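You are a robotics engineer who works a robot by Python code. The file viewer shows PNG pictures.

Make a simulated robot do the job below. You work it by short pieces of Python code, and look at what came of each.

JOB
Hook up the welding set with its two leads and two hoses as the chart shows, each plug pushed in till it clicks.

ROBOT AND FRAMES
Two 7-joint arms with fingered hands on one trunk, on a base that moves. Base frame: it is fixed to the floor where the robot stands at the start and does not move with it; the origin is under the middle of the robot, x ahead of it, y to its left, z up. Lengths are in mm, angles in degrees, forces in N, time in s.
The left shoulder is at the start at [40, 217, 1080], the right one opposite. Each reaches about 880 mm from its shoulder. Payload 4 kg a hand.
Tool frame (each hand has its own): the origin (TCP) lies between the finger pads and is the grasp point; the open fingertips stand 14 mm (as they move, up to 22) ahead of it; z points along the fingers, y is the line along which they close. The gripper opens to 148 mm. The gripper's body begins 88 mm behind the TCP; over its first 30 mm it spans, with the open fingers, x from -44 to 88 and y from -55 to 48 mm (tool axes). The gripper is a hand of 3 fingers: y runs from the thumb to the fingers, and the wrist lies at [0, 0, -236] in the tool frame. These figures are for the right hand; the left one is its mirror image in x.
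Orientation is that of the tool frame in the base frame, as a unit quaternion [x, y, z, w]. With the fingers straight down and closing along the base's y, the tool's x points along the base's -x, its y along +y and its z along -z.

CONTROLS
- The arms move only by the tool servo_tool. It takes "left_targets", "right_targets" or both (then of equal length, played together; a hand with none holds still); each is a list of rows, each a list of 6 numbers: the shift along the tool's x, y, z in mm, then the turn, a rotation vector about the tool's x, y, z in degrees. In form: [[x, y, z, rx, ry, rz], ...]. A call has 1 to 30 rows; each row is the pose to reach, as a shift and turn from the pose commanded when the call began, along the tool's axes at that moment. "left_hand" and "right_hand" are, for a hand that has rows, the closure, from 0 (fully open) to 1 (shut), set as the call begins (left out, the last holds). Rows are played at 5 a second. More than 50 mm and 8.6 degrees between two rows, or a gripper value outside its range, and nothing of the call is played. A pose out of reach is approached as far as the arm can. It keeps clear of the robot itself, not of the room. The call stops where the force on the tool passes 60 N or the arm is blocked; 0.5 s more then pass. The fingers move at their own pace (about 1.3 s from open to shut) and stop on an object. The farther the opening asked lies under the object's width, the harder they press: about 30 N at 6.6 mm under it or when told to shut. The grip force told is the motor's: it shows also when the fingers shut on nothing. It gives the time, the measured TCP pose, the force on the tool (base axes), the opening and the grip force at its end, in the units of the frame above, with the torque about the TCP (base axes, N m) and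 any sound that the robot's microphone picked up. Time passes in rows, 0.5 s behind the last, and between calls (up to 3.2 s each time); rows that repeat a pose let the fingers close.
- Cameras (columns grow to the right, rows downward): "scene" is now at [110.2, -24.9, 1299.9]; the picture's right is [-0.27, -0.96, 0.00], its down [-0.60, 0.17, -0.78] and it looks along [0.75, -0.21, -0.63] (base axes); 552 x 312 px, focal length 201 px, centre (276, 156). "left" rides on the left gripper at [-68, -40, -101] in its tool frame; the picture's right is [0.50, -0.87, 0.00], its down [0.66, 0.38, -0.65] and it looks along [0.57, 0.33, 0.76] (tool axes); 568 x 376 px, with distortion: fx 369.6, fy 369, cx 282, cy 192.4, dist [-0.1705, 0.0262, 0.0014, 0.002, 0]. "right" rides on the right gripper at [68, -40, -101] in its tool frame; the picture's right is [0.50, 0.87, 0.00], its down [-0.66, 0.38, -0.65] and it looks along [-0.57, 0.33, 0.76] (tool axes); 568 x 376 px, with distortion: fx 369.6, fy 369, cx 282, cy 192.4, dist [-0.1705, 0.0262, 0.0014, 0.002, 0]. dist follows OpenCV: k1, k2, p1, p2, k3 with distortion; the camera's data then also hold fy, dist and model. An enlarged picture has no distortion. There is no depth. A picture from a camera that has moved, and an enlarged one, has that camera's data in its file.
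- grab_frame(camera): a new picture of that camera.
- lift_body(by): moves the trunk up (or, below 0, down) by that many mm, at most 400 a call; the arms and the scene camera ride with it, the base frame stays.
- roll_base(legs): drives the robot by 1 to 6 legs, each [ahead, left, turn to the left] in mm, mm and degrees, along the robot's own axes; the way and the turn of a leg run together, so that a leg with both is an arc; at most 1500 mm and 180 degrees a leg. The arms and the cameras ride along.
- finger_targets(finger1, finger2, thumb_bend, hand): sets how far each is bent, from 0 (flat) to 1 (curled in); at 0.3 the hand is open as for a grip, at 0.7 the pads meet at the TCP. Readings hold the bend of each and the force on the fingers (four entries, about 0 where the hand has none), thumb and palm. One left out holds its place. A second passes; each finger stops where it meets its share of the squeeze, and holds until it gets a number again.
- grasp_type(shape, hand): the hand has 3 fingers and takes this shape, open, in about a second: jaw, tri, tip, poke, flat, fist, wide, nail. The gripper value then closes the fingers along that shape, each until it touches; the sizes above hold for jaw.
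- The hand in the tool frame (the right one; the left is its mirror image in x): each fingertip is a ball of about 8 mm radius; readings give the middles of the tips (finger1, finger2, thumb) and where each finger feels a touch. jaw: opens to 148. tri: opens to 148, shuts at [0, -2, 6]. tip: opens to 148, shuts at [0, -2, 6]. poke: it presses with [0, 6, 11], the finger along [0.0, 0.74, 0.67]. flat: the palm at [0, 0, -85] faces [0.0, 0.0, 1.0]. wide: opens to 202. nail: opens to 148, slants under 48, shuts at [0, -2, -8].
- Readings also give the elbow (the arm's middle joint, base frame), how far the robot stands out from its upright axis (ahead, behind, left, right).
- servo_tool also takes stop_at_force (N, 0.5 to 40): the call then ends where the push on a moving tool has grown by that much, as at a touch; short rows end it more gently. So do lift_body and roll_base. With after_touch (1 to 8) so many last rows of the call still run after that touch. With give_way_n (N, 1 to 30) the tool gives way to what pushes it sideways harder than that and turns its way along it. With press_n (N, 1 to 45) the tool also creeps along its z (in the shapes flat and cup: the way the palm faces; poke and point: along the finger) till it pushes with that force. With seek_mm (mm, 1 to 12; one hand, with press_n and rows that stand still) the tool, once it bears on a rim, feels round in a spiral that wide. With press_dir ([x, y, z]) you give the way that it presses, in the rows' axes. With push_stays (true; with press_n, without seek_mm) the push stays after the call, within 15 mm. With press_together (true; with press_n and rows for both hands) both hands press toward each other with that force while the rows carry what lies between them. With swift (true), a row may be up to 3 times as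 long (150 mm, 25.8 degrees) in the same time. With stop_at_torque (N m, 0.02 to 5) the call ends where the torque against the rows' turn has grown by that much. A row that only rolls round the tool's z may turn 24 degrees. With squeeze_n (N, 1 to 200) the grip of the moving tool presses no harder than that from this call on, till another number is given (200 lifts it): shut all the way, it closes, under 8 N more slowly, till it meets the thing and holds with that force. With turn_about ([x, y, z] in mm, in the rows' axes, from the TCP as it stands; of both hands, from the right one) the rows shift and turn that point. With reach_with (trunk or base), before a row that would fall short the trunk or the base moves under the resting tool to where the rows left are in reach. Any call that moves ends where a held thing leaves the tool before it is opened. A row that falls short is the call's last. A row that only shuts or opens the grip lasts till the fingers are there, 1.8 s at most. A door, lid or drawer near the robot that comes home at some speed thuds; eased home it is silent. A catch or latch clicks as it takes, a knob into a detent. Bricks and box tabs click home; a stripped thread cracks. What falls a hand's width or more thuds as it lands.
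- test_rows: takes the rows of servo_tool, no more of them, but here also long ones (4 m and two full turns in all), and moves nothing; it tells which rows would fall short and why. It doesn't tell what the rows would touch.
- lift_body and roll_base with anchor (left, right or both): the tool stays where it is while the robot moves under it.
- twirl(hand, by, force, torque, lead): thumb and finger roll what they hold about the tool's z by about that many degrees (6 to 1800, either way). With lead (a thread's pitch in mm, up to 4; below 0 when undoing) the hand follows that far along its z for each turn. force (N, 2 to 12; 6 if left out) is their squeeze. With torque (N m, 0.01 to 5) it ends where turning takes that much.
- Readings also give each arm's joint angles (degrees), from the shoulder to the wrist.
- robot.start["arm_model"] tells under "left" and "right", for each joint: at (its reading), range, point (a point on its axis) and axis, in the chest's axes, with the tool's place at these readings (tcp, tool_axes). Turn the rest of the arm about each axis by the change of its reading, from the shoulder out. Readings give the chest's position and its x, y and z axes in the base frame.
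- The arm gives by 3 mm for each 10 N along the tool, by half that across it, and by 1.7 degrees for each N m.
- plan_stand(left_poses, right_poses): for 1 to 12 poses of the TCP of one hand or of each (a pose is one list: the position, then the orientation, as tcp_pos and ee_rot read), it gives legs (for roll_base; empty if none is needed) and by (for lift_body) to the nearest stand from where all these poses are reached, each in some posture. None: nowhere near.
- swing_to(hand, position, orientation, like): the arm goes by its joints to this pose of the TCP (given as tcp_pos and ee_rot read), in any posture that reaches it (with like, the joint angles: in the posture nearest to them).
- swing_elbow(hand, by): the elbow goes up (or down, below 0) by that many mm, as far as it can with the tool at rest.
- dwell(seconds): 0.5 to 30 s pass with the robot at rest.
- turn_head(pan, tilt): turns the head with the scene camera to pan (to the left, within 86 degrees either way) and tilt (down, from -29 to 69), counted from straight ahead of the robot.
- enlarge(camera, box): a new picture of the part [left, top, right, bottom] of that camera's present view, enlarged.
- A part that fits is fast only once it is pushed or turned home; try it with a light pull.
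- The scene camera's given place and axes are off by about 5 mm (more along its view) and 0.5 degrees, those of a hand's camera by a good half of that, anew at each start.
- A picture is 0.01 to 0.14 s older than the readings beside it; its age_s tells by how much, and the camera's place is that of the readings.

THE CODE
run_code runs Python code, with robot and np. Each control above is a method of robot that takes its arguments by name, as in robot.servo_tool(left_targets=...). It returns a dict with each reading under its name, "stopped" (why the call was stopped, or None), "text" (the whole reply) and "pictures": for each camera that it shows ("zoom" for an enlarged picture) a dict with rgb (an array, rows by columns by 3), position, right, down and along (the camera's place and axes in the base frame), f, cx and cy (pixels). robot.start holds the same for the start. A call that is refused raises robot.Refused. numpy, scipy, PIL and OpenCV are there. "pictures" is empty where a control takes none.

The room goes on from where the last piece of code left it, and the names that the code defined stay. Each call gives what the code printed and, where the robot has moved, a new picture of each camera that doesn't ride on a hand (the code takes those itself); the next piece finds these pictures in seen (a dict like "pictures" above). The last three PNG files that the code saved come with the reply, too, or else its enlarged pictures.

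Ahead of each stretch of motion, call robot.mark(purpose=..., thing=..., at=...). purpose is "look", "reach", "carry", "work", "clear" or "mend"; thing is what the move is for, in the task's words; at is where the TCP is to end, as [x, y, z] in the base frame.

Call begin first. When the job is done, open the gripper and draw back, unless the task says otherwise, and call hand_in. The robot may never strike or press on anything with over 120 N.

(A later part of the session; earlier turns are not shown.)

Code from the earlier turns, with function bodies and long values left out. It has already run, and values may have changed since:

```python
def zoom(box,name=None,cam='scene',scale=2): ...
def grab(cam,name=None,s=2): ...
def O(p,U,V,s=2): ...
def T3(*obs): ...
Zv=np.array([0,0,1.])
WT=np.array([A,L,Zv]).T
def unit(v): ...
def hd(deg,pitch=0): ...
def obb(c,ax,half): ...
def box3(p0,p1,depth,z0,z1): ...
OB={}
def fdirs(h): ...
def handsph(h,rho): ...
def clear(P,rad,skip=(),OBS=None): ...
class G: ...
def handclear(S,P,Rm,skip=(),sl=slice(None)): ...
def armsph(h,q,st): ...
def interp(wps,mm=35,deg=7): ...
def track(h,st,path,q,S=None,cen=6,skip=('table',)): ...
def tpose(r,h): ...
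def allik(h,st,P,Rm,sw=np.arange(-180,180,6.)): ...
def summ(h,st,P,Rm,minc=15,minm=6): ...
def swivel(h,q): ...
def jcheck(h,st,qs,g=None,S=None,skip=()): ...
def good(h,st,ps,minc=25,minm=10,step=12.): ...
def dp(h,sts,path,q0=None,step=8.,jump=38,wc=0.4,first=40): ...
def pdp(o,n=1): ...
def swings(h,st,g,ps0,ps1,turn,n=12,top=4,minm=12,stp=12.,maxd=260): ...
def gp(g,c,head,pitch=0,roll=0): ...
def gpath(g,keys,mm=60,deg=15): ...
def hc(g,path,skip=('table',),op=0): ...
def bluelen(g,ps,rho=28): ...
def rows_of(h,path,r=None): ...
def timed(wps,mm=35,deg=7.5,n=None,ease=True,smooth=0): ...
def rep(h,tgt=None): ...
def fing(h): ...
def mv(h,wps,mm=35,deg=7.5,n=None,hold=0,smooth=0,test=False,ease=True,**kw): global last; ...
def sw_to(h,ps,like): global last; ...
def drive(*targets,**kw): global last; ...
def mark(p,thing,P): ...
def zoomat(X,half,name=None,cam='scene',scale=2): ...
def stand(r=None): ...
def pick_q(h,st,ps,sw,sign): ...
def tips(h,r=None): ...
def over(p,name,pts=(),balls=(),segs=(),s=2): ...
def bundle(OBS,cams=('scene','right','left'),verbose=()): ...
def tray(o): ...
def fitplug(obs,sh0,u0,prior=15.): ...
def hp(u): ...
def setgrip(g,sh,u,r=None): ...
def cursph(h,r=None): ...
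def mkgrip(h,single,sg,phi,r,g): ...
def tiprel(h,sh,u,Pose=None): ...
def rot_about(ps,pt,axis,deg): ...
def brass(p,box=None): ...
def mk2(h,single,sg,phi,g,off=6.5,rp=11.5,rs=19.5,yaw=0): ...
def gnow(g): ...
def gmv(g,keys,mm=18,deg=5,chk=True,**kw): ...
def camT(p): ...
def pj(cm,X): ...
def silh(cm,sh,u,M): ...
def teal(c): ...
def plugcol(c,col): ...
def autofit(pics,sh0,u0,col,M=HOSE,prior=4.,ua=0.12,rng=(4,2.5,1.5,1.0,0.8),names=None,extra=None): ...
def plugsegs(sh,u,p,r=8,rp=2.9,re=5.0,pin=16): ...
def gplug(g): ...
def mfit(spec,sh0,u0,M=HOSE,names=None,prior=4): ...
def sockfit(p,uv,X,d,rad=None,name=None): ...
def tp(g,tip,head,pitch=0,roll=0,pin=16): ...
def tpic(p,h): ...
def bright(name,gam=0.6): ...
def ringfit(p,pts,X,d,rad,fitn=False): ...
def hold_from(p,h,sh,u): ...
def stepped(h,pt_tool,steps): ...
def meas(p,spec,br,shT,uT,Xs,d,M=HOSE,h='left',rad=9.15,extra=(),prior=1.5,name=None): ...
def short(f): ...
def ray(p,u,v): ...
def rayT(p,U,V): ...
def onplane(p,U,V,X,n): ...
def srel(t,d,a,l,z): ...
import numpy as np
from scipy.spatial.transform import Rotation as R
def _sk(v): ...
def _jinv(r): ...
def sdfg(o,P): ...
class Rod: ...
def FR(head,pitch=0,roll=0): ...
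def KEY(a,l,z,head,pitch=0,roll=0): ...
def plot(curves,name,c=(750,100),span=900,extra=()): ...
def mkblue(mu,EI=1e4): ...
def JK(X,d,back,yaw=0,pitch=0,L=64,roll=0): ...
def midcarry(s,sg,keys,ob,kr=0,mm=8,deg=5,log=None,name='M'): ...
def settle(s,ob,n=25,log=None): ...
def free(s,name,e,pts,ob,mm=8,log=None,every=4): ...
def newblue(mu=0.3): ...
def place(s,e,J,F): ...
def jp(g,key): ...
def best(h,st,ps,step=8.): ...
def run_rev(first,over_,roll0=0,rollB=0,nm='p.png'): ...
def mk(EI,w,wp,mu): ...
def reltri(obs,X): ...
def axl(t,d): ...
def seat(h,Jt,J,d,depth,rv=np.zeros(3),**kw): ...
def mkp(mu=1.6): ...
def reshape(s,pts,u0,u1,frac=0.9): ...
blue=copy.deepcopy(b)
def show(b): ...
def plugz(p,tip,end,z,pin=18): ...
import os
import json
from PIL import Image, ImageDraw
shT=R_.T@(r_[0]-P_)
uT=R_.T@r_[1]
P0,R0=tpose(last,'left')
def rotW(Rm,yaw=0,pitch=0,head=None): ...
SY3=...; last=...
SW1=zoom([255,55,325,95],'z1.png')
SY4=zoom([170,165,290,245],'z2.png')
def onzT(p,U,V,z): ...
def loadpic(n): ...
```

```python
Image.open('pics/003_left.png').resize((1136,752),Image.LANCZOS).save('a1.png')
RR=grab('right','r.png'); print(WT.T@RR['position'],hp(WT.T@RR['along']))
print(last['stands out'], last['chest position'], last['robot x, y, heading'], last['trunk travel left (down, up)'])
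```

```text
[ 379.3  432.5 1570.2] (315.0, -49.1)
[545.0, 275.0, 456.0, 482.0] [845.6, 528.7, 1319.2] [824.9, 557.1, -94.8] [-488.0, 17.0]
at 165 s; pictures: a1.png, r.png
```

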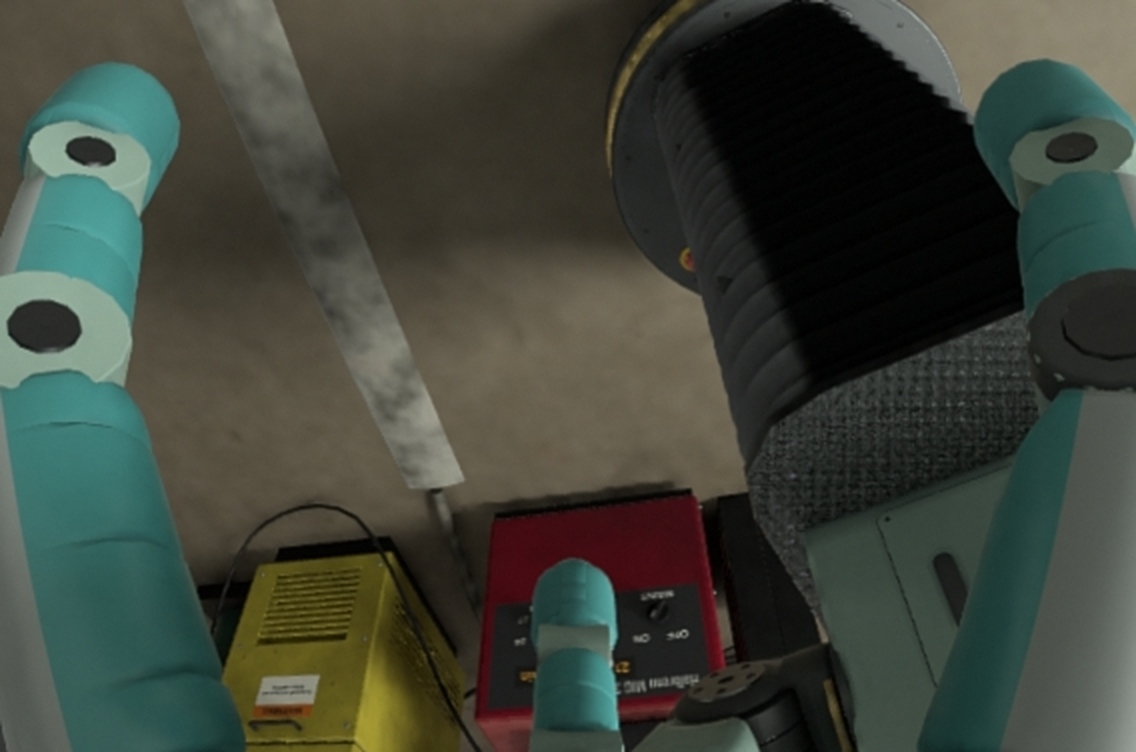

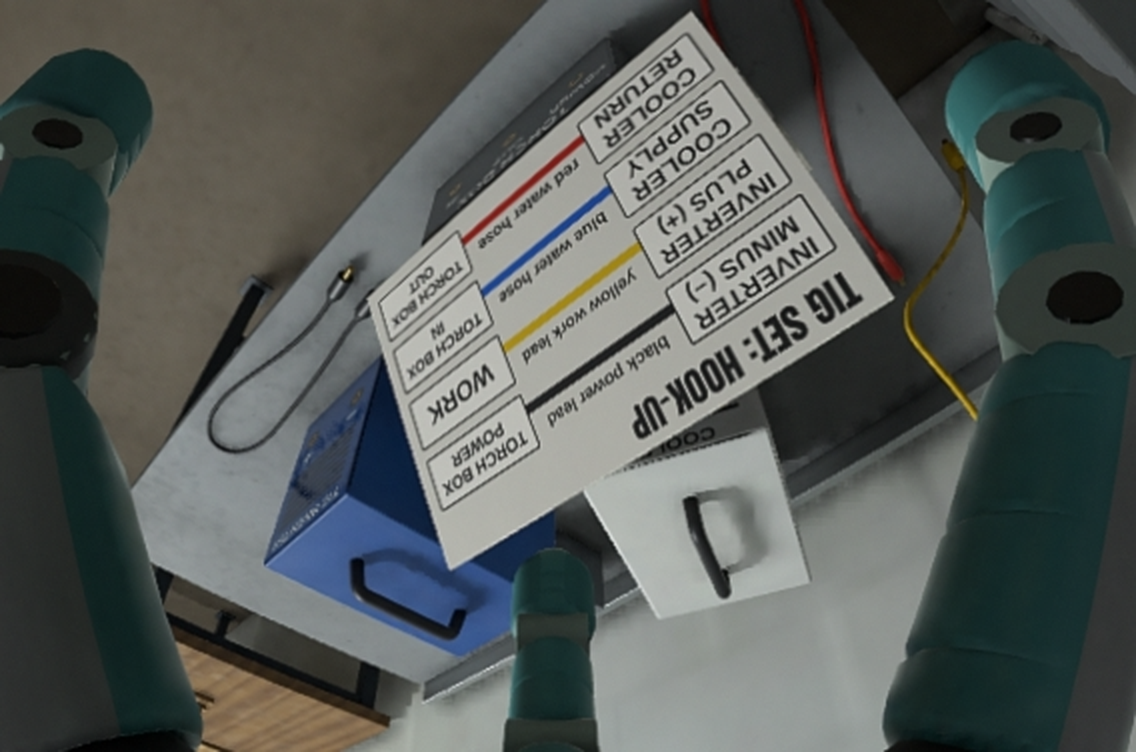

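```python
p3=loadpic(3)
def rb(p,U,V):
    o,dv=rayT(p,U,V); return WT@o,WT@dv
for nm,pts in dict(base=[(606,140),(625,225),(680,285),(640,15),(958,80),(915,12)],colbot=[(683,57),(805,0),(655,95),(850,10)],coltop=[(765,440),(812,392),(1025,310),(748,475)]).items():
    for z in {'base':(150,250,330),'colbot':(150,250,330),'coltop':(700,780,860)}[nm]:
        o=[]
        for U,V in pts:
            a,b=rb(p3,U,V); o.append((a+b*(z-a[2])/b[2])[:2].round(0).tolist())
        print(nm,z,o)
print(robot.start['chest position'])
print('plug',T3(O(RR,958,165),O(SY4,433,505)) if False else '')
def tri2(*obs):
    A_=np.zeros((3,3));b_=np.zeros(3)
    for p,U,V in obs:
        o,dv=rayT(p,U,V); M=np.eye(3)-np.outer(dv,dv); A_+=M; b_+=M@o
    x=np.linalg.solve(A_,b_); return x,[round(float(np.linalg.norm(np.cross(x-rayT(p,U,V)[0],rayT(p,U,V)[1]))),1) for p,U,V in obs]
print(tri2((RR,962,170),(SY4,420,472)),tri2((RR,945,140),(SY4,440,540)),tri2((RR,908,320),(SY3,485,330)))
```

```text
Traceback (most recent call last):
  File "code103", line 6, in rayT
    def rayT(p,U,V): return tray(O(p,U,V))
                            ~~~~^^^^^^^^^^
  File "code46", line 2, in tray
    def tray(o): p,d=ray(*C(o)); return WT.T@p,WT.T@d
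                          ~^^^
  File "code17", line 23, in C
    def C(o): return (cor(o[0]),o[1],o[2])
                      ~~~^^^^^^
  File "code17", line 16, in cor
    c=(cal or CAL)[p['cam']]
                   ~^^^^^^^
KeyError: 'cam'
at 165 s; pictures: none, as the robot has not moved
```

```python
p3['cam']='left'
def rb(p,U,V):
    o,dv=rayT(p,U,V); return WT@o,WT@dv
for nm,pts in dict(base=[(606,140),(625,225),(680,285),(640,15),(958,80),(915,12)],colbot=[(683,57),(805,0),(655,95),(850,10)],coltop=[(765,440),(812,392),(1025,310),(748,475)]).items():
    for z in {'base':(150,250,330),'colbot':(150,250,330),'coltop':(700,780,860)}[nm]:
        o=[]
        for U,V in pts:
            a,b=rb(p3,U,V); o.append((a+b*(z-a[2])/b[2])[:2].round(0).tolist())
        print(nm,z,o)
print(robot.start['chest position'])
def tri2(*obs):
    A_=np.zeros((3,3));b_=np.zeros(3)
    for p,U,V in obs:
        o,dv=rayT(p,U,V); M=np.eye(3)-np.outer(dv,dv); A_+=M; b_+=M@o
    x=np.linalg.solve(A_,b_); return x,[round(float(np.linalg.norm(np.cross(x-rayT(p,U,V)[0],rayT(p,U,V)[1]))),1) for p,U,V in obs]
print(tri2((RR,962,170),(SY4,420,472)),tri2((RR,945,140),(SY4,440,540)),tri2((RR,908,320),(SY3,485,330)))
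```

```text
base 150 [[125.0, 246.0], [-29.0, 291.0], [-190.0, 260.0], [275.0, 108.0], [-49.0, -303.0], [88.0, -267.0]]
base 250 [[163.0, 230.0], [23.0, 271.0], [-124.0, 243.0], [300.0, 104.0], [5.0, -270.0], [130.0, -238.0]]
base 330 [[193.0, 218.0], [64.0, 256.0], [-71.0, 230.0], [320.0, 102.0], [47.0, -244.0], [163.0, -214.0]]
colbot 150 [[187.0, 79.0], [180.0, -119.0], [153.0, 144.0], [136.0, -175.0]]
colbot 250 [[219.0, 79.0], [213.0, -102.0], [189.0, 137.0], [173.0, -154.0]]
colbot 330 [[245.0, 78.0], [240.0, -89.0], [217.0, 132.0], [202.0, -137.0]]
coltop 700 [[-69.0, 170.0], [-25.0, 99.0], [-31.0, -138.0], [-115.0, 208.0]]
coltop 780 [[16.0, 156.0], [54.0, 95.0], [49.0, -110.0], [-24.0, 189.0]]
coltop 860 [[101.0, 143.0], [133.0, 91.0], [129.0, -82.0], [68.0, 170.0]]
[3.3, -0.8, 1080.4]
(array([1002. ,  530.6,  739.5]), [0.3, 0.3]) (array([1000.8,  541.9,  665.9]), [0.7, 0.7]) (array([930.7, 378.4, 989.1]), [2.5, 2.5])
at 165 s; pictures: none, as the robot has not moved
```

```python
print('machines',[onzT(p3,U,V,0)[:2].round(0).tolist() for U,V in [(495,515),(692,490),(280,548),(390,538),(215,640),(310,505)]])
p13=loadpic(14); p13['cam']='scene'
Image.open('pics/014_scene.png').resize((1104,624),Image.LANCZOS).save('a1.png')
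st=stand(); q=np.array(last['left_joint angles']); P1,R1=tpose(last,'left')
w4=(np.array([1035,450,1300.]),rotW(R0,-21,55)); w5=(np.array([1042,472,1480.]),rotW(R0,-26,55))
path=interp([(P1,R1),w4,w5],30,6)
o=track('left',st,path,q,S=cursph('left')); print({k:v for k,v in o.items() if k!='q'},o['q'][-1].round(0))
print(robot.test_rows(left_targets=rows_of('left',[w4,w5]))['text'])
```

```text
machines [[-1015.0, 743.0], [-1016.0, 204.0], [-1056.0, 1423.0], [-1062.0, 1070.0], [-1541.0, 1945.0], [-884.0, 1242.0]]
{'err': 0.0, 'arm': (184.0, 'wall', 6, 4), 'hand': (198.1, 'board', 31, 0), 'marg': 5} [ 165.   36. -124.  121.  147. -136.   71.]
every row is in reach
left fingertips at the last pose, as now bent (base frame): [[1138.0, 107.0, 1479.0], [1140.0, 102.0, 1486.0], [1155.0, 120.0, 1479.0]]
at 165 s; pictures: scene, a1.png
```

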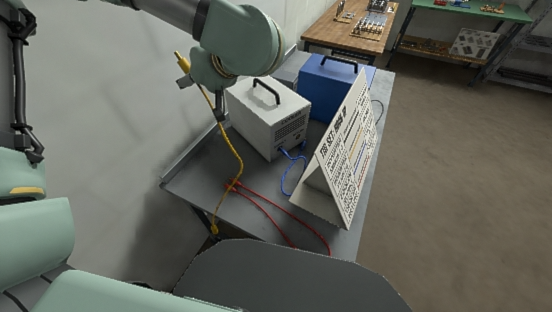

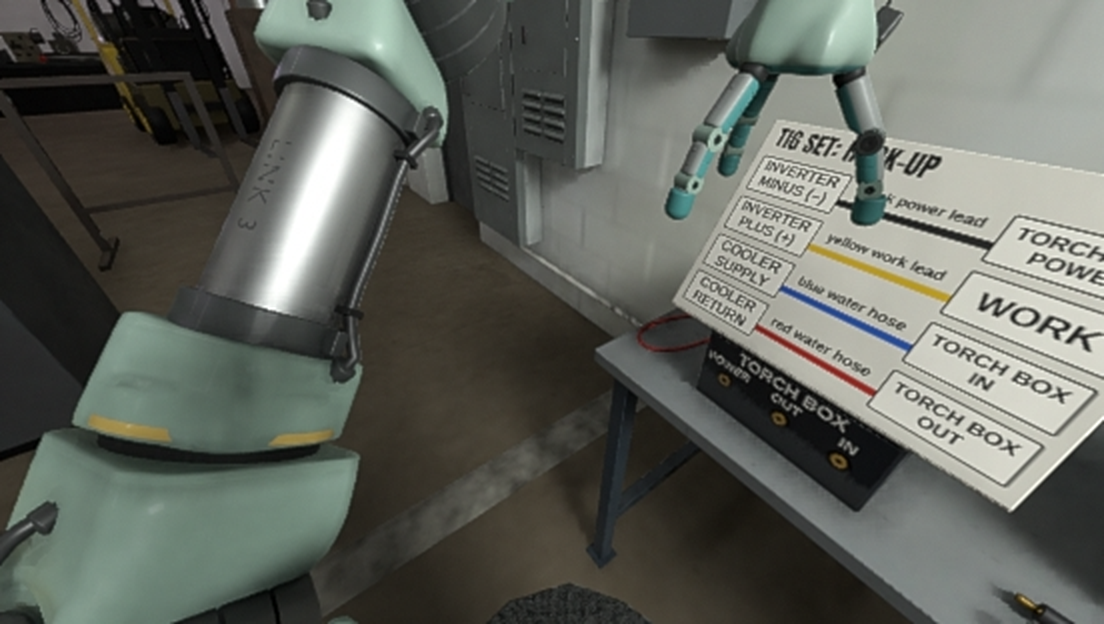

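```python
def workbox(c,ang):
    u=hd(ang); return obb(np.array([c[0],c[1],856.5]),[u,np.cross(Zv,u),Zv],[66,45,54.5])
CW0=np.array([1090.,-315]); OB['work']=workbox(CW0,3)
OB['inverter']=box3((643,-353),(643,-157),313,802,1049)
class GG:
    "grip from the measured plug in the tool"
    def __init__(s,h,shT,uT):
        s.h=h; s.sh=np.array(shT,float); s.u=unit(uT); s.left=np.array([0,-1.,0]) if h=='left' else np.array([0,1.,0])
    frame=G.frame; pose=G.pose
gY=GG('left',shT,uT)
def up(P,head,tilt=0,tdir=0):
    "upright tool with x at heading; wrist leaned by tilt toward tdir"
    x=hd(head); Rm=np.array([x,np.cross(-Zv,x),-Zv]).T
    return np.array(P,float),R.from_rotvec(np.cross(Zv,hd(tdir))*np.radians(tilt)).as_matrix()@Rm
Sop=handsph('left',{k:82 for k in fdirs('left')})
for stx in [(280,-380,-85,1250),(275,-420,-75,1250),(270,-480,-70,1200),(280,-300,-85,1200)]:
    print('=====',stx)
    for hh in (120,-120):
        ps=up((1045,-344,875),hh); print('hook',hh,handclear(Sop,*ps,skip=('work',))); summ('left',stx,*ps)
    for roll in (-20,-45):
        ps=gY.pose(np.array([1035,-370,859.]),hd(27),roll); print('ins',roll); summ('left',stx,*ps)
    ps=gY.pose(np.array([960,-470,812.]),hd(27),0); print('lay'); summ('left',stx,*ps)
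```

```text
===== (280, -380, -85, 1250)
hook 120 (27.7, 'inverter', 17)
    j6- sw [-168, -156, -144, -126, -102, -78, -54, 108, 132, 156] 156 best -156 [ 140.   73.  107.   69. -131.  -48.   13.] 30 (58.3, 'inverter', 12)
    j6+ sw [-150, -138, -114, -90, -66, 96, 120, 144, 168] 174 best 150 [  53.  109. -115.   69.  -58.   51. -142.] 30 (58.3, 'inverter', 11)
hook -120 (27.9, 'inverter', 9)
    j6+ sw [-180, -162, -144, -120, -90, -60, 108, 138, 168] 174 best -180 [  3. 105. -94.  69. -11.  42. -47.] 42 (58.3, 'inverter', 12)
    j6- sw [-168, -156, -144, -126, -102, -78, -54, 108, 132] 132 best -156 [ 140.   73.  107.   69. -131.  -48.  133.] 30 (58.2, 'inverter', 12)
ins -20
    j6+ sw [-180, -168, -138, -108, -78, -48, -18, 126, 156, 174] 174 best -60 [ 50.  36. 100.  77.  70. 108.  46.] 47 (89.8, 'inverter', 12)
    j6- sw [-150, -126, -102, -78, -54, -30, 108, 132, 156, 168] 174 best -60 [  50.   36.  100.   77.  -40. -108.  -64.] 47 (89.8, 'inverter', 12)
ins -45
    j6- sw [-120, -102, -84, -66, -48, -30, -12, 96, 114, 132, 150] 150 best -60 [  48.   40.   99.   48.  -61. -113.  -40.] 46 (118.4, 'inverter', 3)
    j6+ sw [-120, -102, -84, -66, -48, -30, -12, 114, 132, 150] 150 best -60 [ 48.  40.  99.  48.  45. 113.  66.] 46 (118.4, 'inverter', 3)
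lay
    j6- sw [-180, -144, -120, -96, -72, -48, -24, 126, 150, 168] 174 best 150 [  1. 101. -64. 101.  90. -34.  38.] 43 (88.9, 'inverter', 11)
    j6+ sw [-180, -144, -120, -96, -72, -48, -24, 150, 168] 174 best -66 [ 53.  18. 105. 101.  91. 109.  40.] 41 (103.4, 'inverter', 12)
===== (275, -420, -75, 1250)
hook 120 (27.7, 'inverter', 17)
    j6- sw [-168, -156, -138, -114, -90, -66, 96, 120, 144] 156 best 132 [  65.  103. -109.   67.  133.  -62.   76.] 31 (52.5, 'inverter', 11)
    j6+ sw [-150, -126, -102, -78, -54, 108, 132, 156, 174] 174 best 150 [  25.  102.  -86.   67.  -58.   52. -143.] 29 (57.6, 'inverter', 11)
hook -120 (27.9, 'inverter', 9)
    j6+ sw [-180, -168, -150, -120, -90, -60, 108, 138, 168] 174 best -180 [-31. 107. -58.  67. -11.  43. -47.] 35 (58.3, 'inverter', 12)
    j6- sw [-168, -162, -150, -132, -114, -96, -78, -60, 96, 114, 132] 132 best -120 [ 92.  56. 121.  67. -85. -71. 125.] 26 (52.0, 'inverter', 11)
ins -20
    j6+ sw [-180, -132, -108, -84, -60, -36, -12, 126, 150, 174] 174 best -72 [ 61.  29. 100.  76.  67.  97.  50.] 47 (89.7, 'inverter', 12)
    j6- sw [-150, -126, -102, -78, -54, -30, 102, 132, 156] 174 best -72 [ 61.  29. 100.  76. -54. -97. -71.] 47 (89.8, 'inverter', 12)
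ins -45
    j6- sw [-126, -102, -78, -54, -30, -6, 102, 126, 150] 150 best -72 [  57.   34.  100.   46.  -75. -106.  -41.] 44 (127.6, 'inverter', 3)
    j6+ sw [-126, -108, -90, -72, -54, -36, -18, 0, 120, 138] 150 best -72 [ 57.  34. 100.  46.  38. 106.  72.] 44 (127.6, 'inverter', 3)
lay
    j6- sw [-144, -120, -96, -72, -48, -24, 126, 150, 174] 174 best 138 [-22.  97. -31. 100.  91. -46.  37.] 44 (78.5, 'inverter', 10)
    j6+ sw [-144, -126, -108, -90, -72, -54, -36, -18, 150, 168] 174 best -84 [ 66.  13. 110. 100.  91.  91.  40.] 36 (103.4, 'inverter', 12)
===== (270, -480, -70, 1200)
hook 120 (27.7, 'inverter', 17)
    j6- sw [-168, -156, -144, -120, -96, -72, -48, 126, 150] 150 best -156 [ 129.   63.  119.   66. -132.  -55.   15.] 28 (56.1, 'inverter', 11)
    j6+ sw [-156, -144, -120, -96, -72, -48, 126, 150] 168 best -126 [104.  56. 114.  66.  46.  72. 145.] 27 (51.0, 'inverter', 11)
hook -120 (27.9, 'inverter', 9)
    j6+ sw [-180, -168, -150, -126, -96, -66, 114, 144, 174] 174 best -174 [-33. 113. -61.  66.  -5.  50. -59.] 33 (57.1, 'inverter', 11)
    j6- sw [-168, -162, -150, -138, -120, -102, -84, -66, -48, 120] 126 best -156 [ 129.   63.  119.   66. -132.  -55.  135.] 28 (56.1, 'inverter', 11)
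ins -20
    j6+ sw [-180, -162, -138, -108, -78, -48, 108, 138, 168] 174 best -84 [ 73.  31. 101.  79.  60.  89.  46.] 46 (89.7, 'inverter', 12)
    j6- sw [-150, -126, -102, -78, -54, -30, 120, 144, 168] 174 best -84 [ 73.  31. 101.  79. -68. -89. -82.] 46 (89.8, 'inverter', 12)
ins -45
    j6- sw [-138, -120, -102, -84, -66, -48, -30, -12, 114, 132] 132 best -66 [  60.   31.   91.   56.  -71. -108.  -52.] 54 (133.1, 'inverter', 2)
    j6+ sw [-138, -120, -102, -84, -66, -48, -30, -12, 120] 132 best -66 [ 60.  31.  91.  56.  40. 108.  59.] 54 (133.1, 'inverter', 2)
lay
    j6- sw [-180, -162, -138, -114, -90, -66, -42, 126, 150, 174] 174 best 144 [-13. 107. -42. 106.  96. -41.  29.] 38 (84.4, 'inverter', 10)
    j6+ sw [-180, -162, -150, -132, -114, -96, -78, -60, -42] -36 best -90 [ 75.  15. 108. 106.  85.  90.  30.] 38 (103.4, 'inverter', 12)
===== (280, -300, -85, 1200)
hook 120 (27.7, 'inverter', 17)
    j6+ sw [-180, -144, -126, -102, -78, 102, 126, 150, 174] 174 best 156 [  15.  110.  -81.   74.  -49.   50. -137.] 35 (58.4, 'inverter', 12)
    j6- sw [-168, -156, -144, -126, -102, -78, 102, 126, 150] 156 best -156 [ 135.   62.  113.   74. -131.  -50.   22.] 33 (58.0, 'inverter', 11)
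hook -120 (27.9, 'inverter', 9)
    j6+ sw [-180, -168, -150, -132, -102, -72, 114, 144, 174] 174 best -180 [-18. 113. -71.  74. -12.  45. -39.] 34 (58.3, 'inverter', 12)
    j6- sw [-168, -156, -144, -126, -102, -78, 102, 126, 150] 150 best -156 [ 135.   62.  113.   74. -131.  -50.  142.] 30 (57.9, 'inverter', 11)
ins -20
    j6+ sw [-180, -168, -144, -114, -84, -54, 114, 144, 174] 174 best -84 [ 73.  34. 101.  76.  55.  95.  58.] 46 (89.2, 'inverter', 3)
    j6- sw [-156, -132, -108, -84, -60, -36, 126, 150] 168 best -84 [ 73.  34. 101.  76. -68. -95. -64.] 46 (89.2, 'inverter', 3)
ins -45
    j6- sw [-132, -114, -96, -78, -60, -42, -24, 120, 138] 144 best -90 [  69.   41.  109.   42.  -90. -110.  -31.] 38 (70.4, 'inverter', 3)
    j6+ sw [-132, -114, -96, -78, -60, -42, -24, 120, 138] 144 best -90 [ 69.  41. 109.  42.  19. 110.  77.] 38 (70.4, 'inverter', 3)
lay
    j6- sw [-180, -150, -126, -102, -78, -54, -30, 132, 156] 174 best 144 [-22. 106. -33. 100. 104. -43.  37.] 41 (79.6, 'inverter', 10)
    j6+ sw [-180, -162, -144, -126, -108, -90, -72, -54, -36, 150] 156 best -90 [ 75.  16. 107. 100.  82.  88.  51.] 39 (103.4, 'inverter', 12)
at 165 s; pictures: none, as the robot has not moved
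```

```python
def rng_sw(h,st,ps,lo=40,hi=150,sign=-1,minm=12,minc=22,step=10.):
    o=[]
    for s,q_,m in allik(h,st,*ps,sw=np.arange(lo,hi+1,step)):
        if q_[5]*sign>0 and m>minm:
            S,W=armsph(h,q_,st); c=clear(S[:,:3],S[:,3])[0]
            if c>minc: o.append((int(s),q_,round(m),round(c)))
    return o
PS={'h120':up((1045,-344,875),120,6,200),'h-120':up((1045,-344,875),-120,6,200),'ins20':gY.pose(np.array([1035,-370,859.]),hd(27),-20),'ins40':gY.pose(np.array([1035,-370,859.]),hd(27),-40),'lay':gY.pose(np.array([960,-470,812.]),hd(27),0)}
for hh in (-30,-45,-60):
  for ll in (-400,-500,-600,-700):
    for zz in (1120,1220):
        stx=(268,ll,hh,zz); s=''
        for k,ps in PS.items():
            o=rng_sw('left',stx,ps); s+=' %s:%s'%(k,'-' if not o else '%d..%d(m%d)'%(o[0][0],o[-1][0],max(x[2] for x in o)))
        print(stx,s)
```

```text
(268, -400, -30, 1120)  h120:- h-120:- ins20:- ins40:- lay:-
(268, -400, -30, 1220)  h120:130..130(m16) h-120:130..130(m12) ins20:- ins40:- lay:120..130(m24)
(268, -500, -30, 1120)  h120:- h-120:- ins20:120..130(m23) ins40:- lay:-
(268, -500, -30, 1220)  h120:110..130(m38) h-120:110..110(m13) ins20:90..130(m33) ins40:- lay:120..120(m23)
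(268, -600, -30, 1120)  h120:- h-120:- ins20:110..120(m33) ins40:40..130(m14) lay:120..120(m13)
(268, -600, -30, 1220)  h120:100..130(m38) h-120:- ins20:90..130(m44) ins40:- lay:110..120(m36)
(268, -700, -30, 1120)  h120:- h-120:- ins20:110..120(m31) ins40:40..130(m29) lay:140..150(m13)
(268, -700, -30, 1220)  h120:- h-120:- ins20:40..130(m44) ins40:- lay:110..120(m40)
(268, -400, -45, 1120)  h120:- h-120:- ins20:- ins40:- lay:-
(268, -400, -45, 1220)  h120:110..120(m37) h-120:110..120(m29) ins20:110..130(m39) ins40:- lay:120..120(m22)
(268, -500, -45, 1120)  h120:130..140(m18) h-120:130..130(m14) ins20:- ins40:130..130(m12) lay:-
(268, -500, -45, 1220)  h120:110..120(m38) h-120:110..120(m20) ins20:110..120(m40) ins40:40..130(m22) lay:120..120(m19)
(268, -600, -45, 1120)  h120:120..140(m27) h-120:- ins20:140..150(m15) ins40:120..120(m20) lay:120..150(m26)
(268, -600, -45, 1220)  h120:110..120(m44) h-120:- ins20:100..120(m54) ins40:60..130(m40) lay:110..120(m47)
(268, -700, -45, 1120)  h120:120..130(m26) h-120:- ins20:110..150(m25) ins40:90..120(m34) lay:120..150(m43)
(268, -700, -45, 1220)  h120:100..120(m39) h-120:- ins20:40..120(m58) ins40:40..130(m42) lay:110..150(m49)
(268, -400, -60, 1120)  h120:120..150(m36) h-120:120..140(m29) ins20:130..150(m15) ins40:- lay:130..150(m20)
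(268, -400, -60, 1220)  h120:110..150(m34) h-120:110..140(m31) ins20:110..120(m42) ins40:100..130(m33) lay:120..120(m18)
(268, -500, -60, 1120)  h120:120..150(m35) h-120:120..120(m17) ins20:120..150(m35) ins40:- lay:120..150(m37)
(268, -500, -60, 1220)  h120:110..150(m45) h-120:110..120(m19) ins20:110..110(m49) ins40:100..130(m39) lay:110..150(m44)
(268, -600, -60, 1120)  h120:120..140(m32) h-120:- ins20:110..150(m42) ins40:110..150(m23) lay:120..150(m35)
(268, -600, -60, 1220)  h120:100..150(m40) h-120:- ins20:100..150(m49) ins40:90..130(m44) lay:120..150(m42)
(268, -700, -60, 1120)  h120:120..130(m26) h-120:- ins20:110..150(m41) ins40:90..150(m43) lay:110..150(m30)
(268, -700, -60, 1220)  h120:100..140(m23) h-120:140..140(m12) ins20:40..150(m47) ins40:40..130(m52) lay:100..150(m41)
at 165 s; pictures: none, as the robot has not moved
```

```python
w4=(np.array([1035,450,1310.]),rotW(R0,-23,55)); w5=(np.array([1040,462,1485.]),rotW(R0,-32,55))
mark('carry','yellow work lead',w5[0])
mv('left',[w4,w5],mm=22,deg=5,smooth=15)
fing('left')
L1=zoom([230,110,470,269],'z1.png','left')
SY3=grab('scene','s.png'); RR=grab('right','r.png')
```

```text
left stop None t 168.5 P [1043.   461.3 1484.9] F [ 0.   0.5 -0.8] T [-0.  -0.1 -0.1] q [ 162.   39. -115.  121.  148. -143.   71.] sw 118 elbow [1047.  762. 1598.] err [ 3.  -0.7 -0.1] 0.24
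  >> left_touch: [-, -, [1.6, -14.5, 4.7]]
  >> left joints allow a turn about the tool's z of: [250.0, -120.0]
left tips [[-1.9, 3.5, 1.7], [7.2, 6.5, 1.7], [0.6, -17.9, 2.9]] bend [0.73, 0.71, 0.63] ff [0.1, 0.1, 0.1, 0.0, 22.1, 0.0] w 19.9 gf 29.7
at 169 s; pictures: scene, z1.png, s.png, r.png
```

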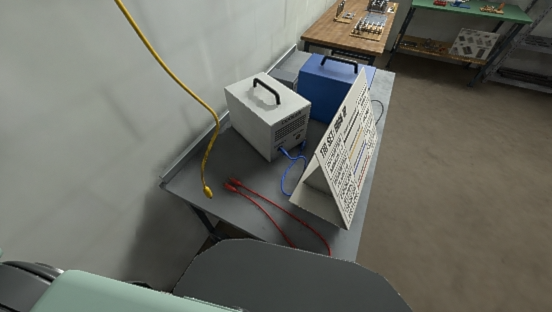

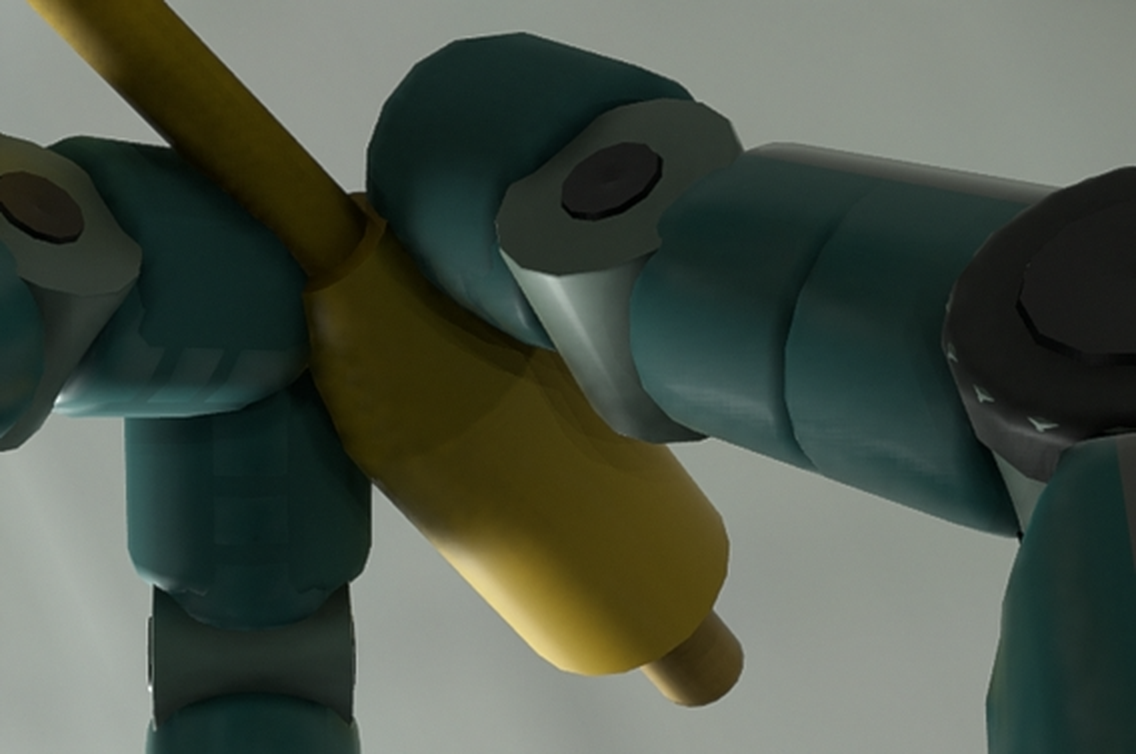

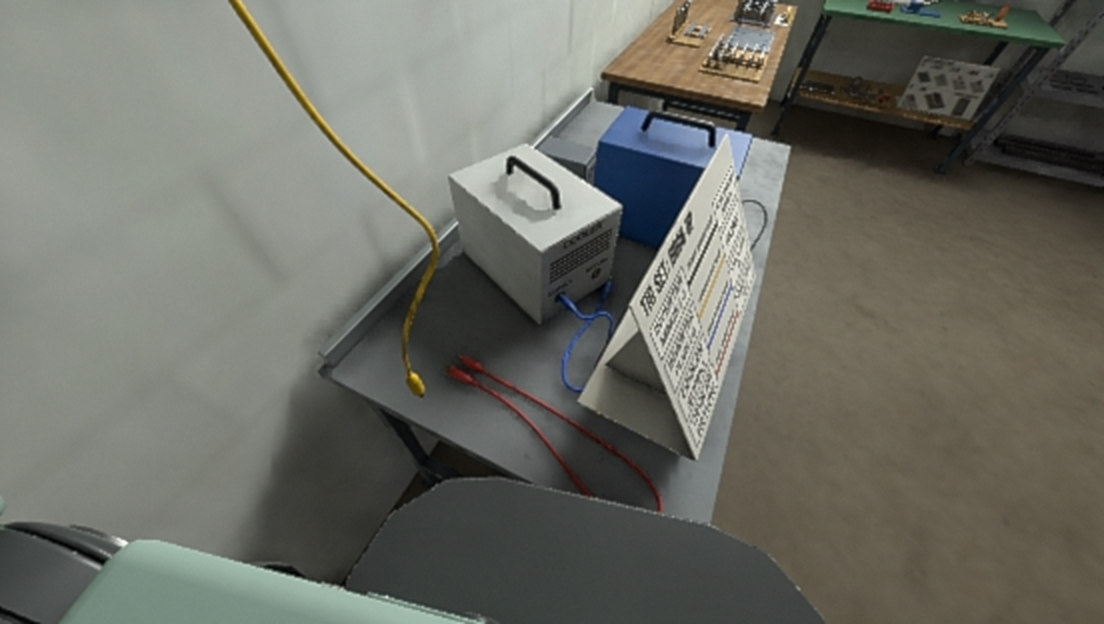

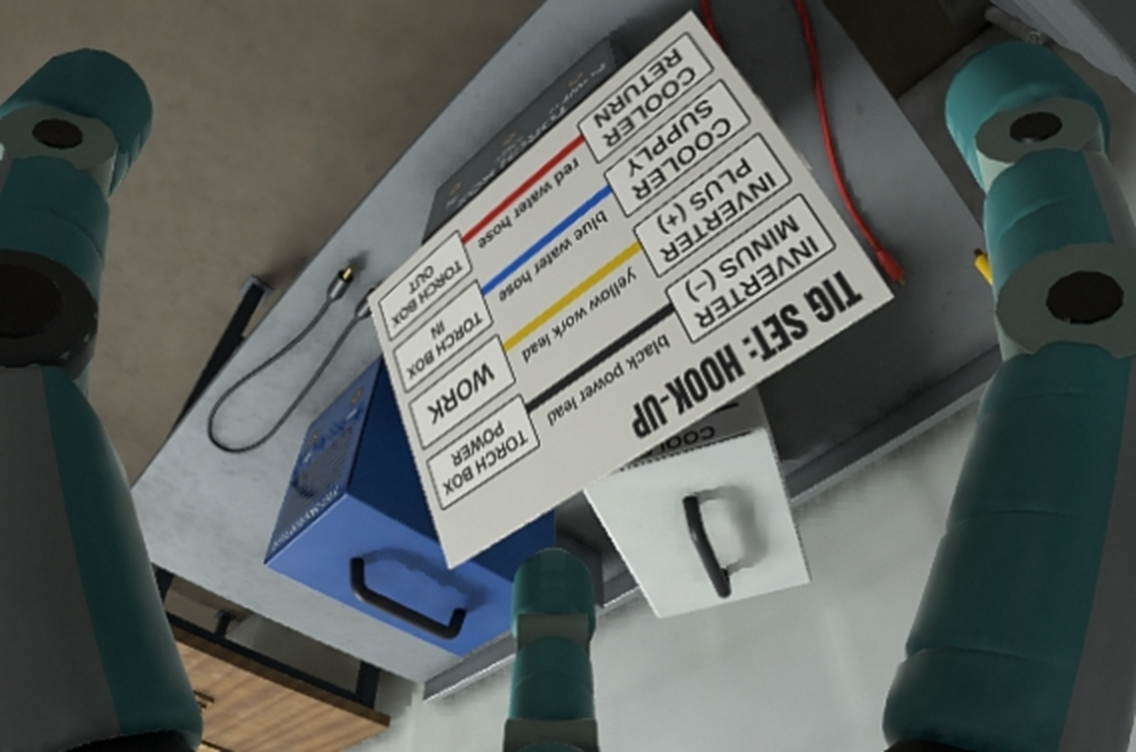

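```python
tipY,e=tri2((RR,977,252),(SY3,422,396)); print(tipY,e)
st=stand(); c_,Rc=np.array([st[0],st[1],0]),R.from_euler('z',st[2],degrees=True).as_matrix()
rel=Rc.T@(tipY-c_); relh=Rc.T@(tpose(last,'left')[0]-c_); print(rel,relh)
route=[(560,970,-80),(190,940,-90),(80,760,-90),(80,-380,-90),(262,-600,-55)]
S=[st[:3]]+route
for a_,b_ in zip(S[:-1],S[1:]):
    m=(1e9,)
    for t in np.linspace(0,1,12):
        s=np.array(a_)*(1-t)+np.array(b_)*t; Rm=R.from_euler('z',s[2],degrees=True).as_matrix(); c=np.array([s[0],s[1],0])
        pts=np.array([c+Rm@(rel*(1-f)+relh*f) for f in np.linspace(0,1,12)])
        m=min(m,clear(pts,10,skip=('table',)))
    print(b_,m,pts[0].round(0))
```

```text
[1014.4  479.9  868.9] [0.1, 0.1]
[385.6 302.5 868.9] [ 410.6  325.8 1484.9]
(560, 970, -80) (222.2, 'splash', 0) [925. 643. 869.]
(190, 940, -90) (141.5, 'board', 1) [493. 554. 869.]
(80, 760, -90) (121.4, 'board', 1) [383. 374. 869.]
(80, -380, -90) (149.5, 'board', 1) [ 383. -766.  869.]
(262, -600, -55) (379.3, 'inverter', 0) [ 731. -742.  869.]
at 169 s; pictures: none, as the robot has not moved
```

```python
mark('carry','yellow work lead',(765,-750,1485))
drive(*route[:4])
fing('left'); print(last['time_s'])
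L1=zoom([230,110,470,269],'z1.png','left')
SY3=grab('scene','s.png')
```

```text
stand [  89.5 -379.7  -89.  1317.5] None chest [  89.6 -383.7 1317.5] [-0.0006, -0.0022, 1.0] []
left tips [[-1.9, 3.5, 1.7], [7.2, 6.5, 1.7], [0.6, -17.9, 2.9]] bend [0.73, 0.71, 0.63] ff [0.0, 0.0, 0.1, 0.2, 22.0, 0.0] w 19.7 gf 29.8
181.1
at 182 s; pictures: scene, z1.png, s.png
```

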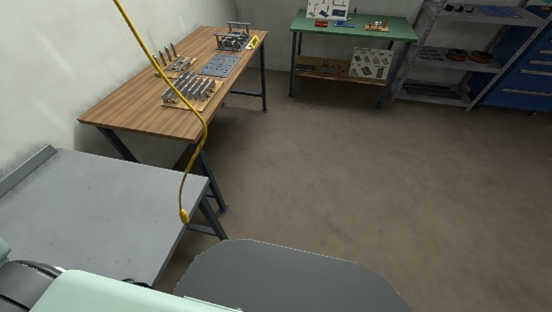

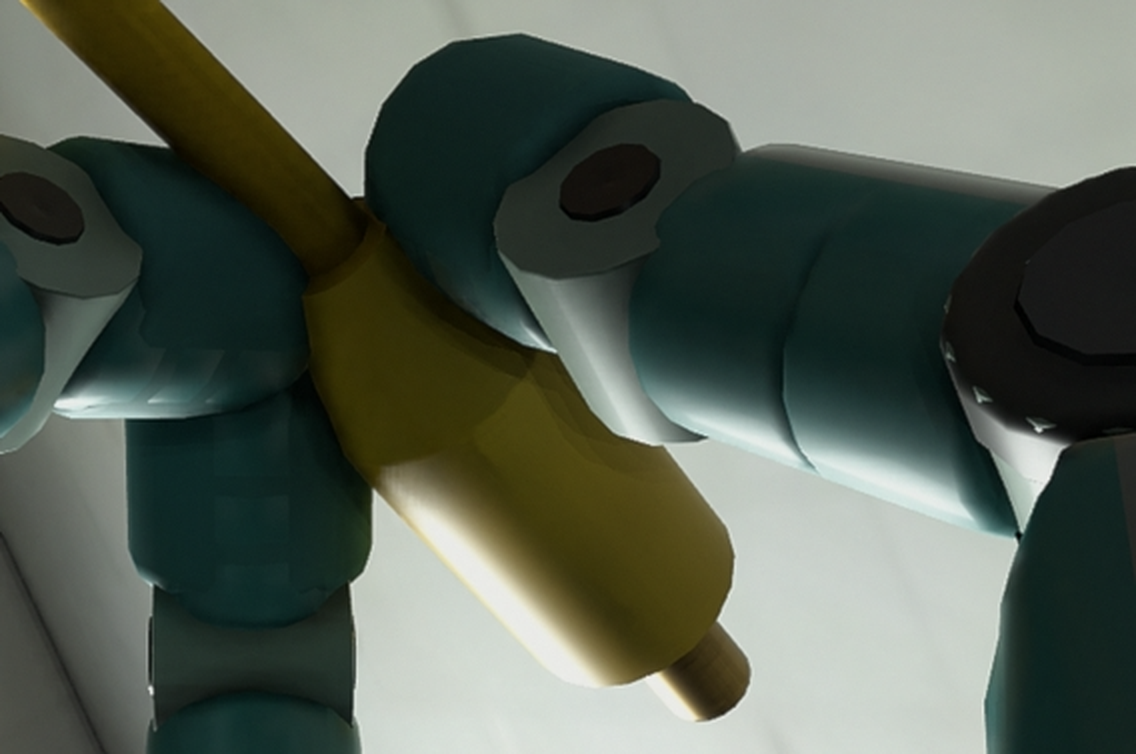

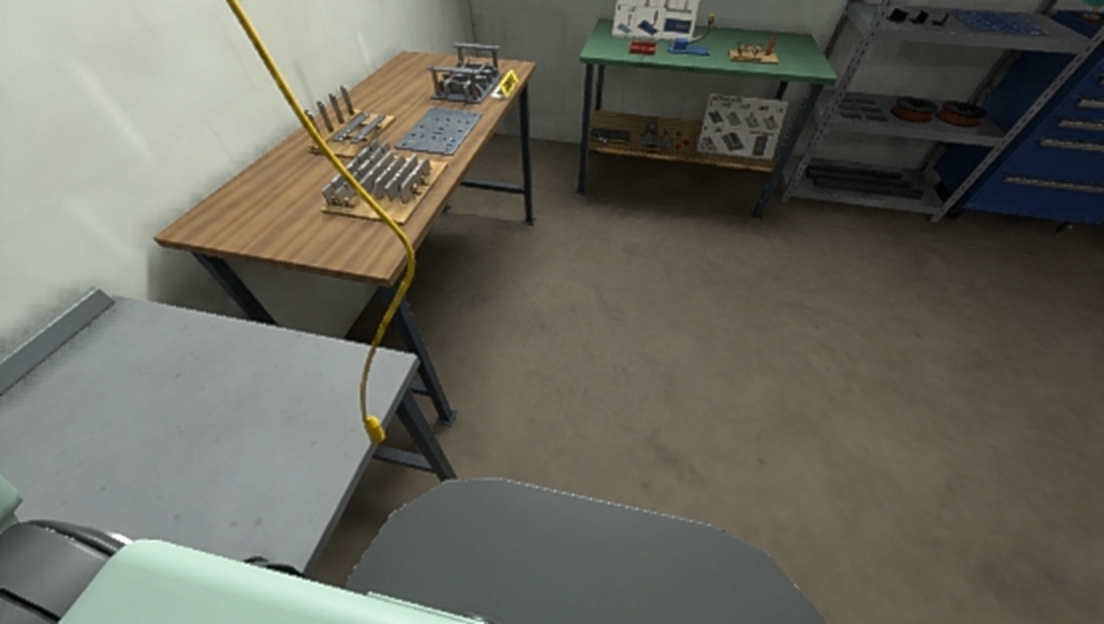

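```python
print([onzT(SY3,U,V,802)[:2].round(0).tolist() for U,V in [(417,355),(375,440),(305,572),(118,297)]])
p1_=loadpic(1); p1_['cam']='scene'
print('feet',[onzT(p1_,U,V,0)[:2].round(0).tolist() for U,V in [(850,580),(885,580),(852,603),(888,603),(388,575),(412,575)]])
```

```text
[[492.0, -890.0], [486.0, -700.0], [487.0, -491.0], [1255.0, -884.0]]
feet [[569.0, -808.0], [574.0, -907.0], [513.0, -785.0], [518.0, -883.0], [511.0, 495.0], [515.0, 428.0]]
at 182 s; pictures: none, as the robot has not moved
```

```python
drive((255,-590,-55))
last=robot.turn_head(pan=62,tilt=46)
fing('left'); rep('left')
SY3=grab('scene','s.png')
SW3=zoomat((1040,-330,860),28,'z1.png')
```

```text
stand [ 245.3 -584.   -56.2 1317.9] stopped in leg 1: the robot was blocked (the scanner: something stands in the base's way); the commanded pose is now the measured one chest [ 247.6 -587.4 1317.9] [0.0008, -0.0029, 1.0] []
left tips [[-1.9, 3.5, 1.7], [7.2, 6.5, 1.7], [-0.2, -17.0, 4.5]] bend [0.73, 0.71, 0.63] ff [0.0, 0.1, 0.0, 0.0, 22.0, 0.0] w 19.7 gf 30.2
left stop None t 193.3 P [ 771.3 -753.4 1484.8] F [ 0.   0.2 -1.1] T [ 0. -0. -0.] q [ 158.   43. -114.  118.  143. -142.   66.] sw 110 elbow [ 706. -470. 1575.] 
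  >> left_touch: [-, -, [1.3, -14.2, 3.8]]
  >> stops so far: 1
at 194 s; pictures: scene, s.png, z1.png
```

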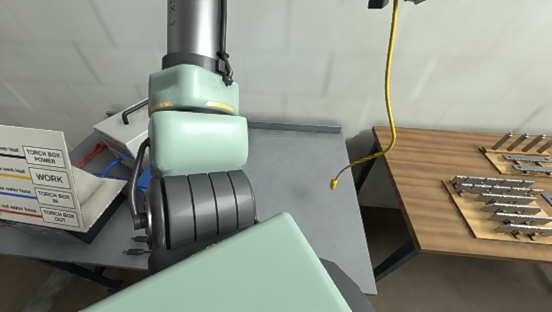

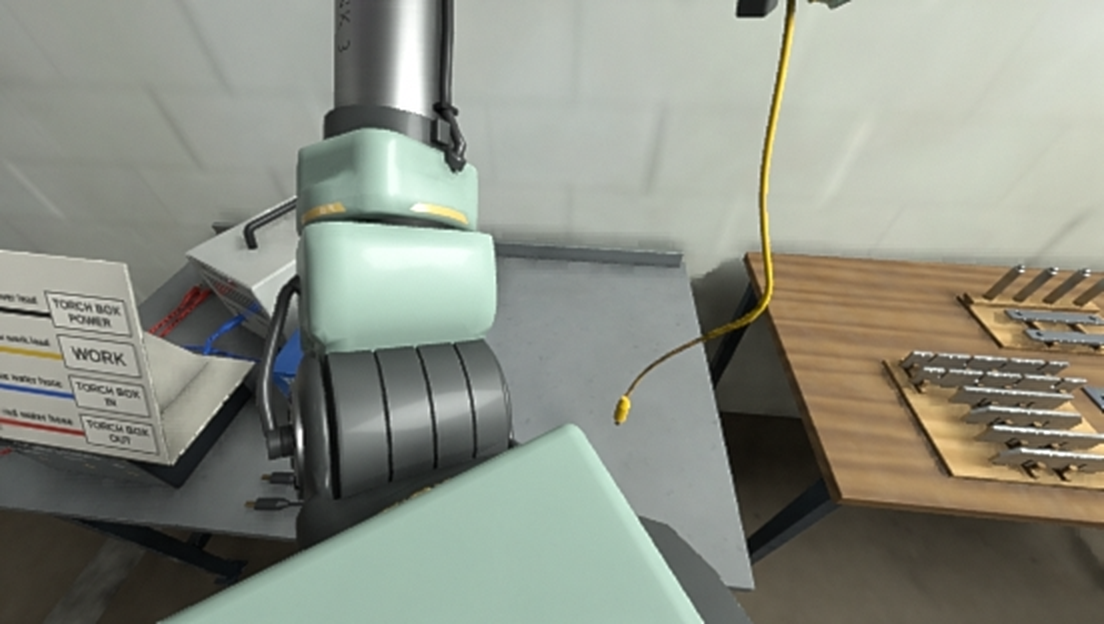

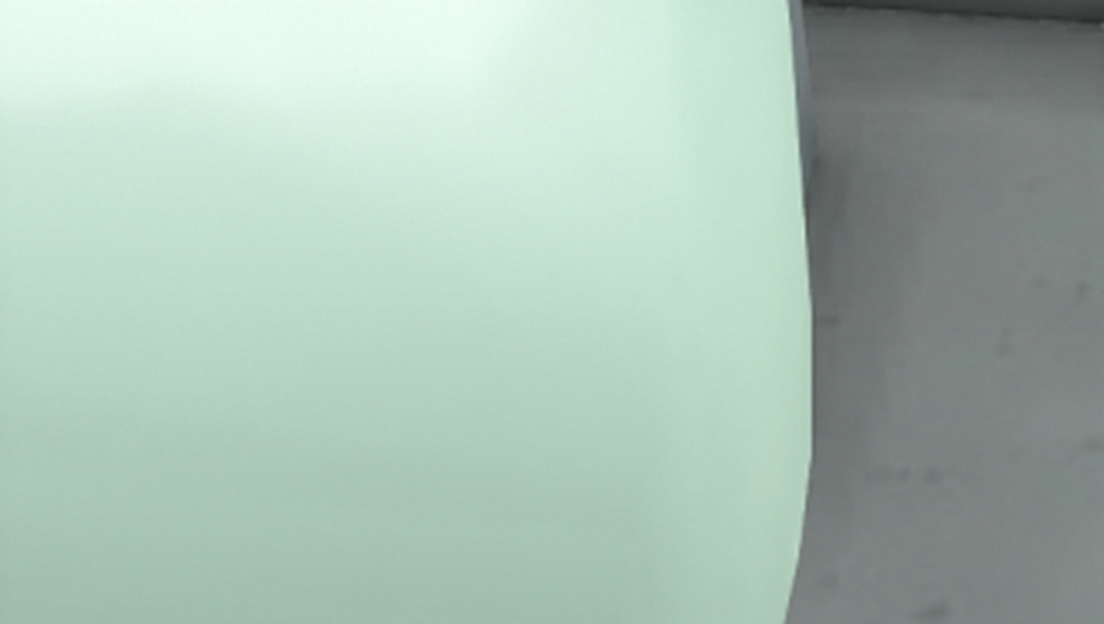

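```python
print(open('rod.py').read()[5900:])
p29=loadpic(29); p29['cam']='scene'
ypx=[(200,363),(260,359),(330,352),(400,347),(470,345),(530,348),(580,360),(610,382),(617,410),(603,437),(560,456),(500,463),(440,459),(380,448),(320,437),(250,428),(190,425)]
ypts=np.array([onzT(p29,U,V,806) for U,V in ypx]); print(ypts.round(0)[[0,8,-1]],np.linalg.norm(np.diff(ypts,axis=0),axis=1).sum())
print({k:v for k,v in blue.__dict__.items() if k in ('My','hard','kh','mu','kc','n','Lc')},blue.k[:3],blue.sw.sum())
```

```text
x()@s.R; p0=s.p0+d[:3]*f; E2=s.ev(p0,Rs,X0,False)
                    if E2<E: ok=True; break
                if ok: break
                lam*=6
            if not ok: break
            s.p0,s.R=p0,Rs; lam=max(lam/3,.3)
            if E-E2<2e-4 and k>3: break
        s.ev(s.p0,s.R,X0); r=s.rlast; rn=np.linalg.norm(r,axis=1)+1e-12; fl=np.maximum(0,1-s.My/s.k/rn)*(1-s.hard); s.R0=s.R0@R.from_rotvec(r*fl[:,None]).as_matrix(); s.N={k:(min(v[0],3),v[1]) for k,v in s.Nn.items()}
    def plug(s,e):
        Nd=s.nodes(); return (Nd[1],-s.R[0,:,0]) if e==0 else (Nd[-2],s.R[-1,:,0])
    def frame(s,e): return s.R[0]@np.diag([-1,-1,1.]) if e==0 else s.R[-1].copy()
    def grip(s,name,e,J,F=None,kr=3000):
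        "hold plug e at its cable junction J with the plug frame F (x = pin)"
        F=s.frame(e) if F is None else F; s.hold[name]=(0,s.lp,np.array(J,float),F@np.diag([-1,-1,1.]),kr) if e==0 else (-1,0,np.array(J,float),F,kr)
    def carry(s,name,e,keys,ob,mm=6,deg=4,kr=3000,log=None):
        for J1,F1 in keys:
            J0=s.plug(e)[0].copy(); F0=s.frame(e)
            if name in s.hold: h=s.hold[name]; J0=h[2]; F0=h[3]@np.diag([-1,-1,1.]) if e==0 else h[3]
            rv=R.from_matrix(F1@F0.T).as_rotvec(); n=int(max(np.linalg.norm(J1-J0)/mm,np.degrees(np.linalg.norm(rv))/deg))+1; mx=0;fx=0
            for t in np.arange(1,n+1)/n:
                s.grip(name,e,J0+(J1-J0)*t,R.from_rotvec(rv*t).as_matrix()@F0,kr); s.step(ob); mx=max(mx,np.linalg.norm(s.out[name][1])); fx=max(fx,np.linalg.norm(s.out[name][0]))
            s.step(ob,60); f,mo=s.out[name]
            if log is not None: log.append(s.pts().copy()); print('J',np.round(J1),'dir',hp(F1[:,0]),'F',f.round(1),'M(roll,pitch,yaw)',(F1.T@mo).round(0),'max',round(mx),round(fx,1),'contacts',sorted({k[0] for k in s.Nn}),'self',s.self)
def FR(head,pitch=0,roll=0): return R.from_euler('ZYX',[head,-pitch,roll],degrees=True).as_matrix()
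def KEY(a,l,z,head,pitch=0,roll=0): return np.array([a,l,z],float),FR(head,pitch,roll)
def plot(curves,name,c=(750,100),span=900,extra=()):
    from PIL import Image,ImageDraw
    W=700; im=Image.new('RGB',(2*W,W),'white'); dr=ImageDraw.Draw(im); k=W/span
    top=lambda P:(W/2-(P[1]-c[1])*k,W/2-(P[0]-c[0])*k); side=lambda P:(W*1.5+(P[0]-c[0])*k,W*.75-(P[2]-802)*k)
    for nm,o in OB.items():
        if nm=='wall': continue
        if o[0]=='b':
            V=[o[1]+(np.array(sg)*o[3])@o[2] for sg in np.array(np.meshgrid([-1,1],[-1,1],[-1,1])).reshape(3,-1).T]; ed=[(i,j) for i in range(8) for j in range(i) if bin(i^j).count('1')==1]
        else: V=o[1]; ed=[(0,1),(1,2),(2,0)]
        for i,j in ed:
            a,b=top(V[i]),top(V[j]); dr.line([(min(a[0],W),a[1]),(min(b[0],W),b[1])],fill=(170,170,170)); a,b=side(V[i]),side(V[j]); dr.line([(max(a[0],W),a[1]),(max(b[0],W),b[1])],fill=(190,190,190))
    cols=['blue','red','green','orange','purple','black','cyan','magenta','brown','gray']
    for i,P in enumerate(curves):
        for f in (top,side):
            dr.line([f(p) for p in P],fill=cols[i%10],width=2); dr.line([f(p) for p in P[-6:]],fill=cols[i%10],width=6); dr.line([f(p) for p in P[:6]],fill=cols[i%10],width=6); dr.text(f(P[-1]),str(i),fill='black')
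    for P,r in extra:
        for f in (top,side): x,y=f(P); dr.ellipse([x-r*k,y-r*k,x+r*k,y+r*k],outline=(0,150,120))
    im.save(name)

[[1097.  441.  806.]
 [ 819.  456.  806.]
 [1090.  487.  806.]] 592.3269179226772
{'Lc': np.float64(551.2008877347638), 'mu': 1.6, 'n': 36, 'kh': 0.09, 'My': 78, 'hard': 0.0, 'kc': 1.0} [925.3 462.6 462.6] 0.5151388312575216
at 194 s; pictures: none, as the robot has not moved
```

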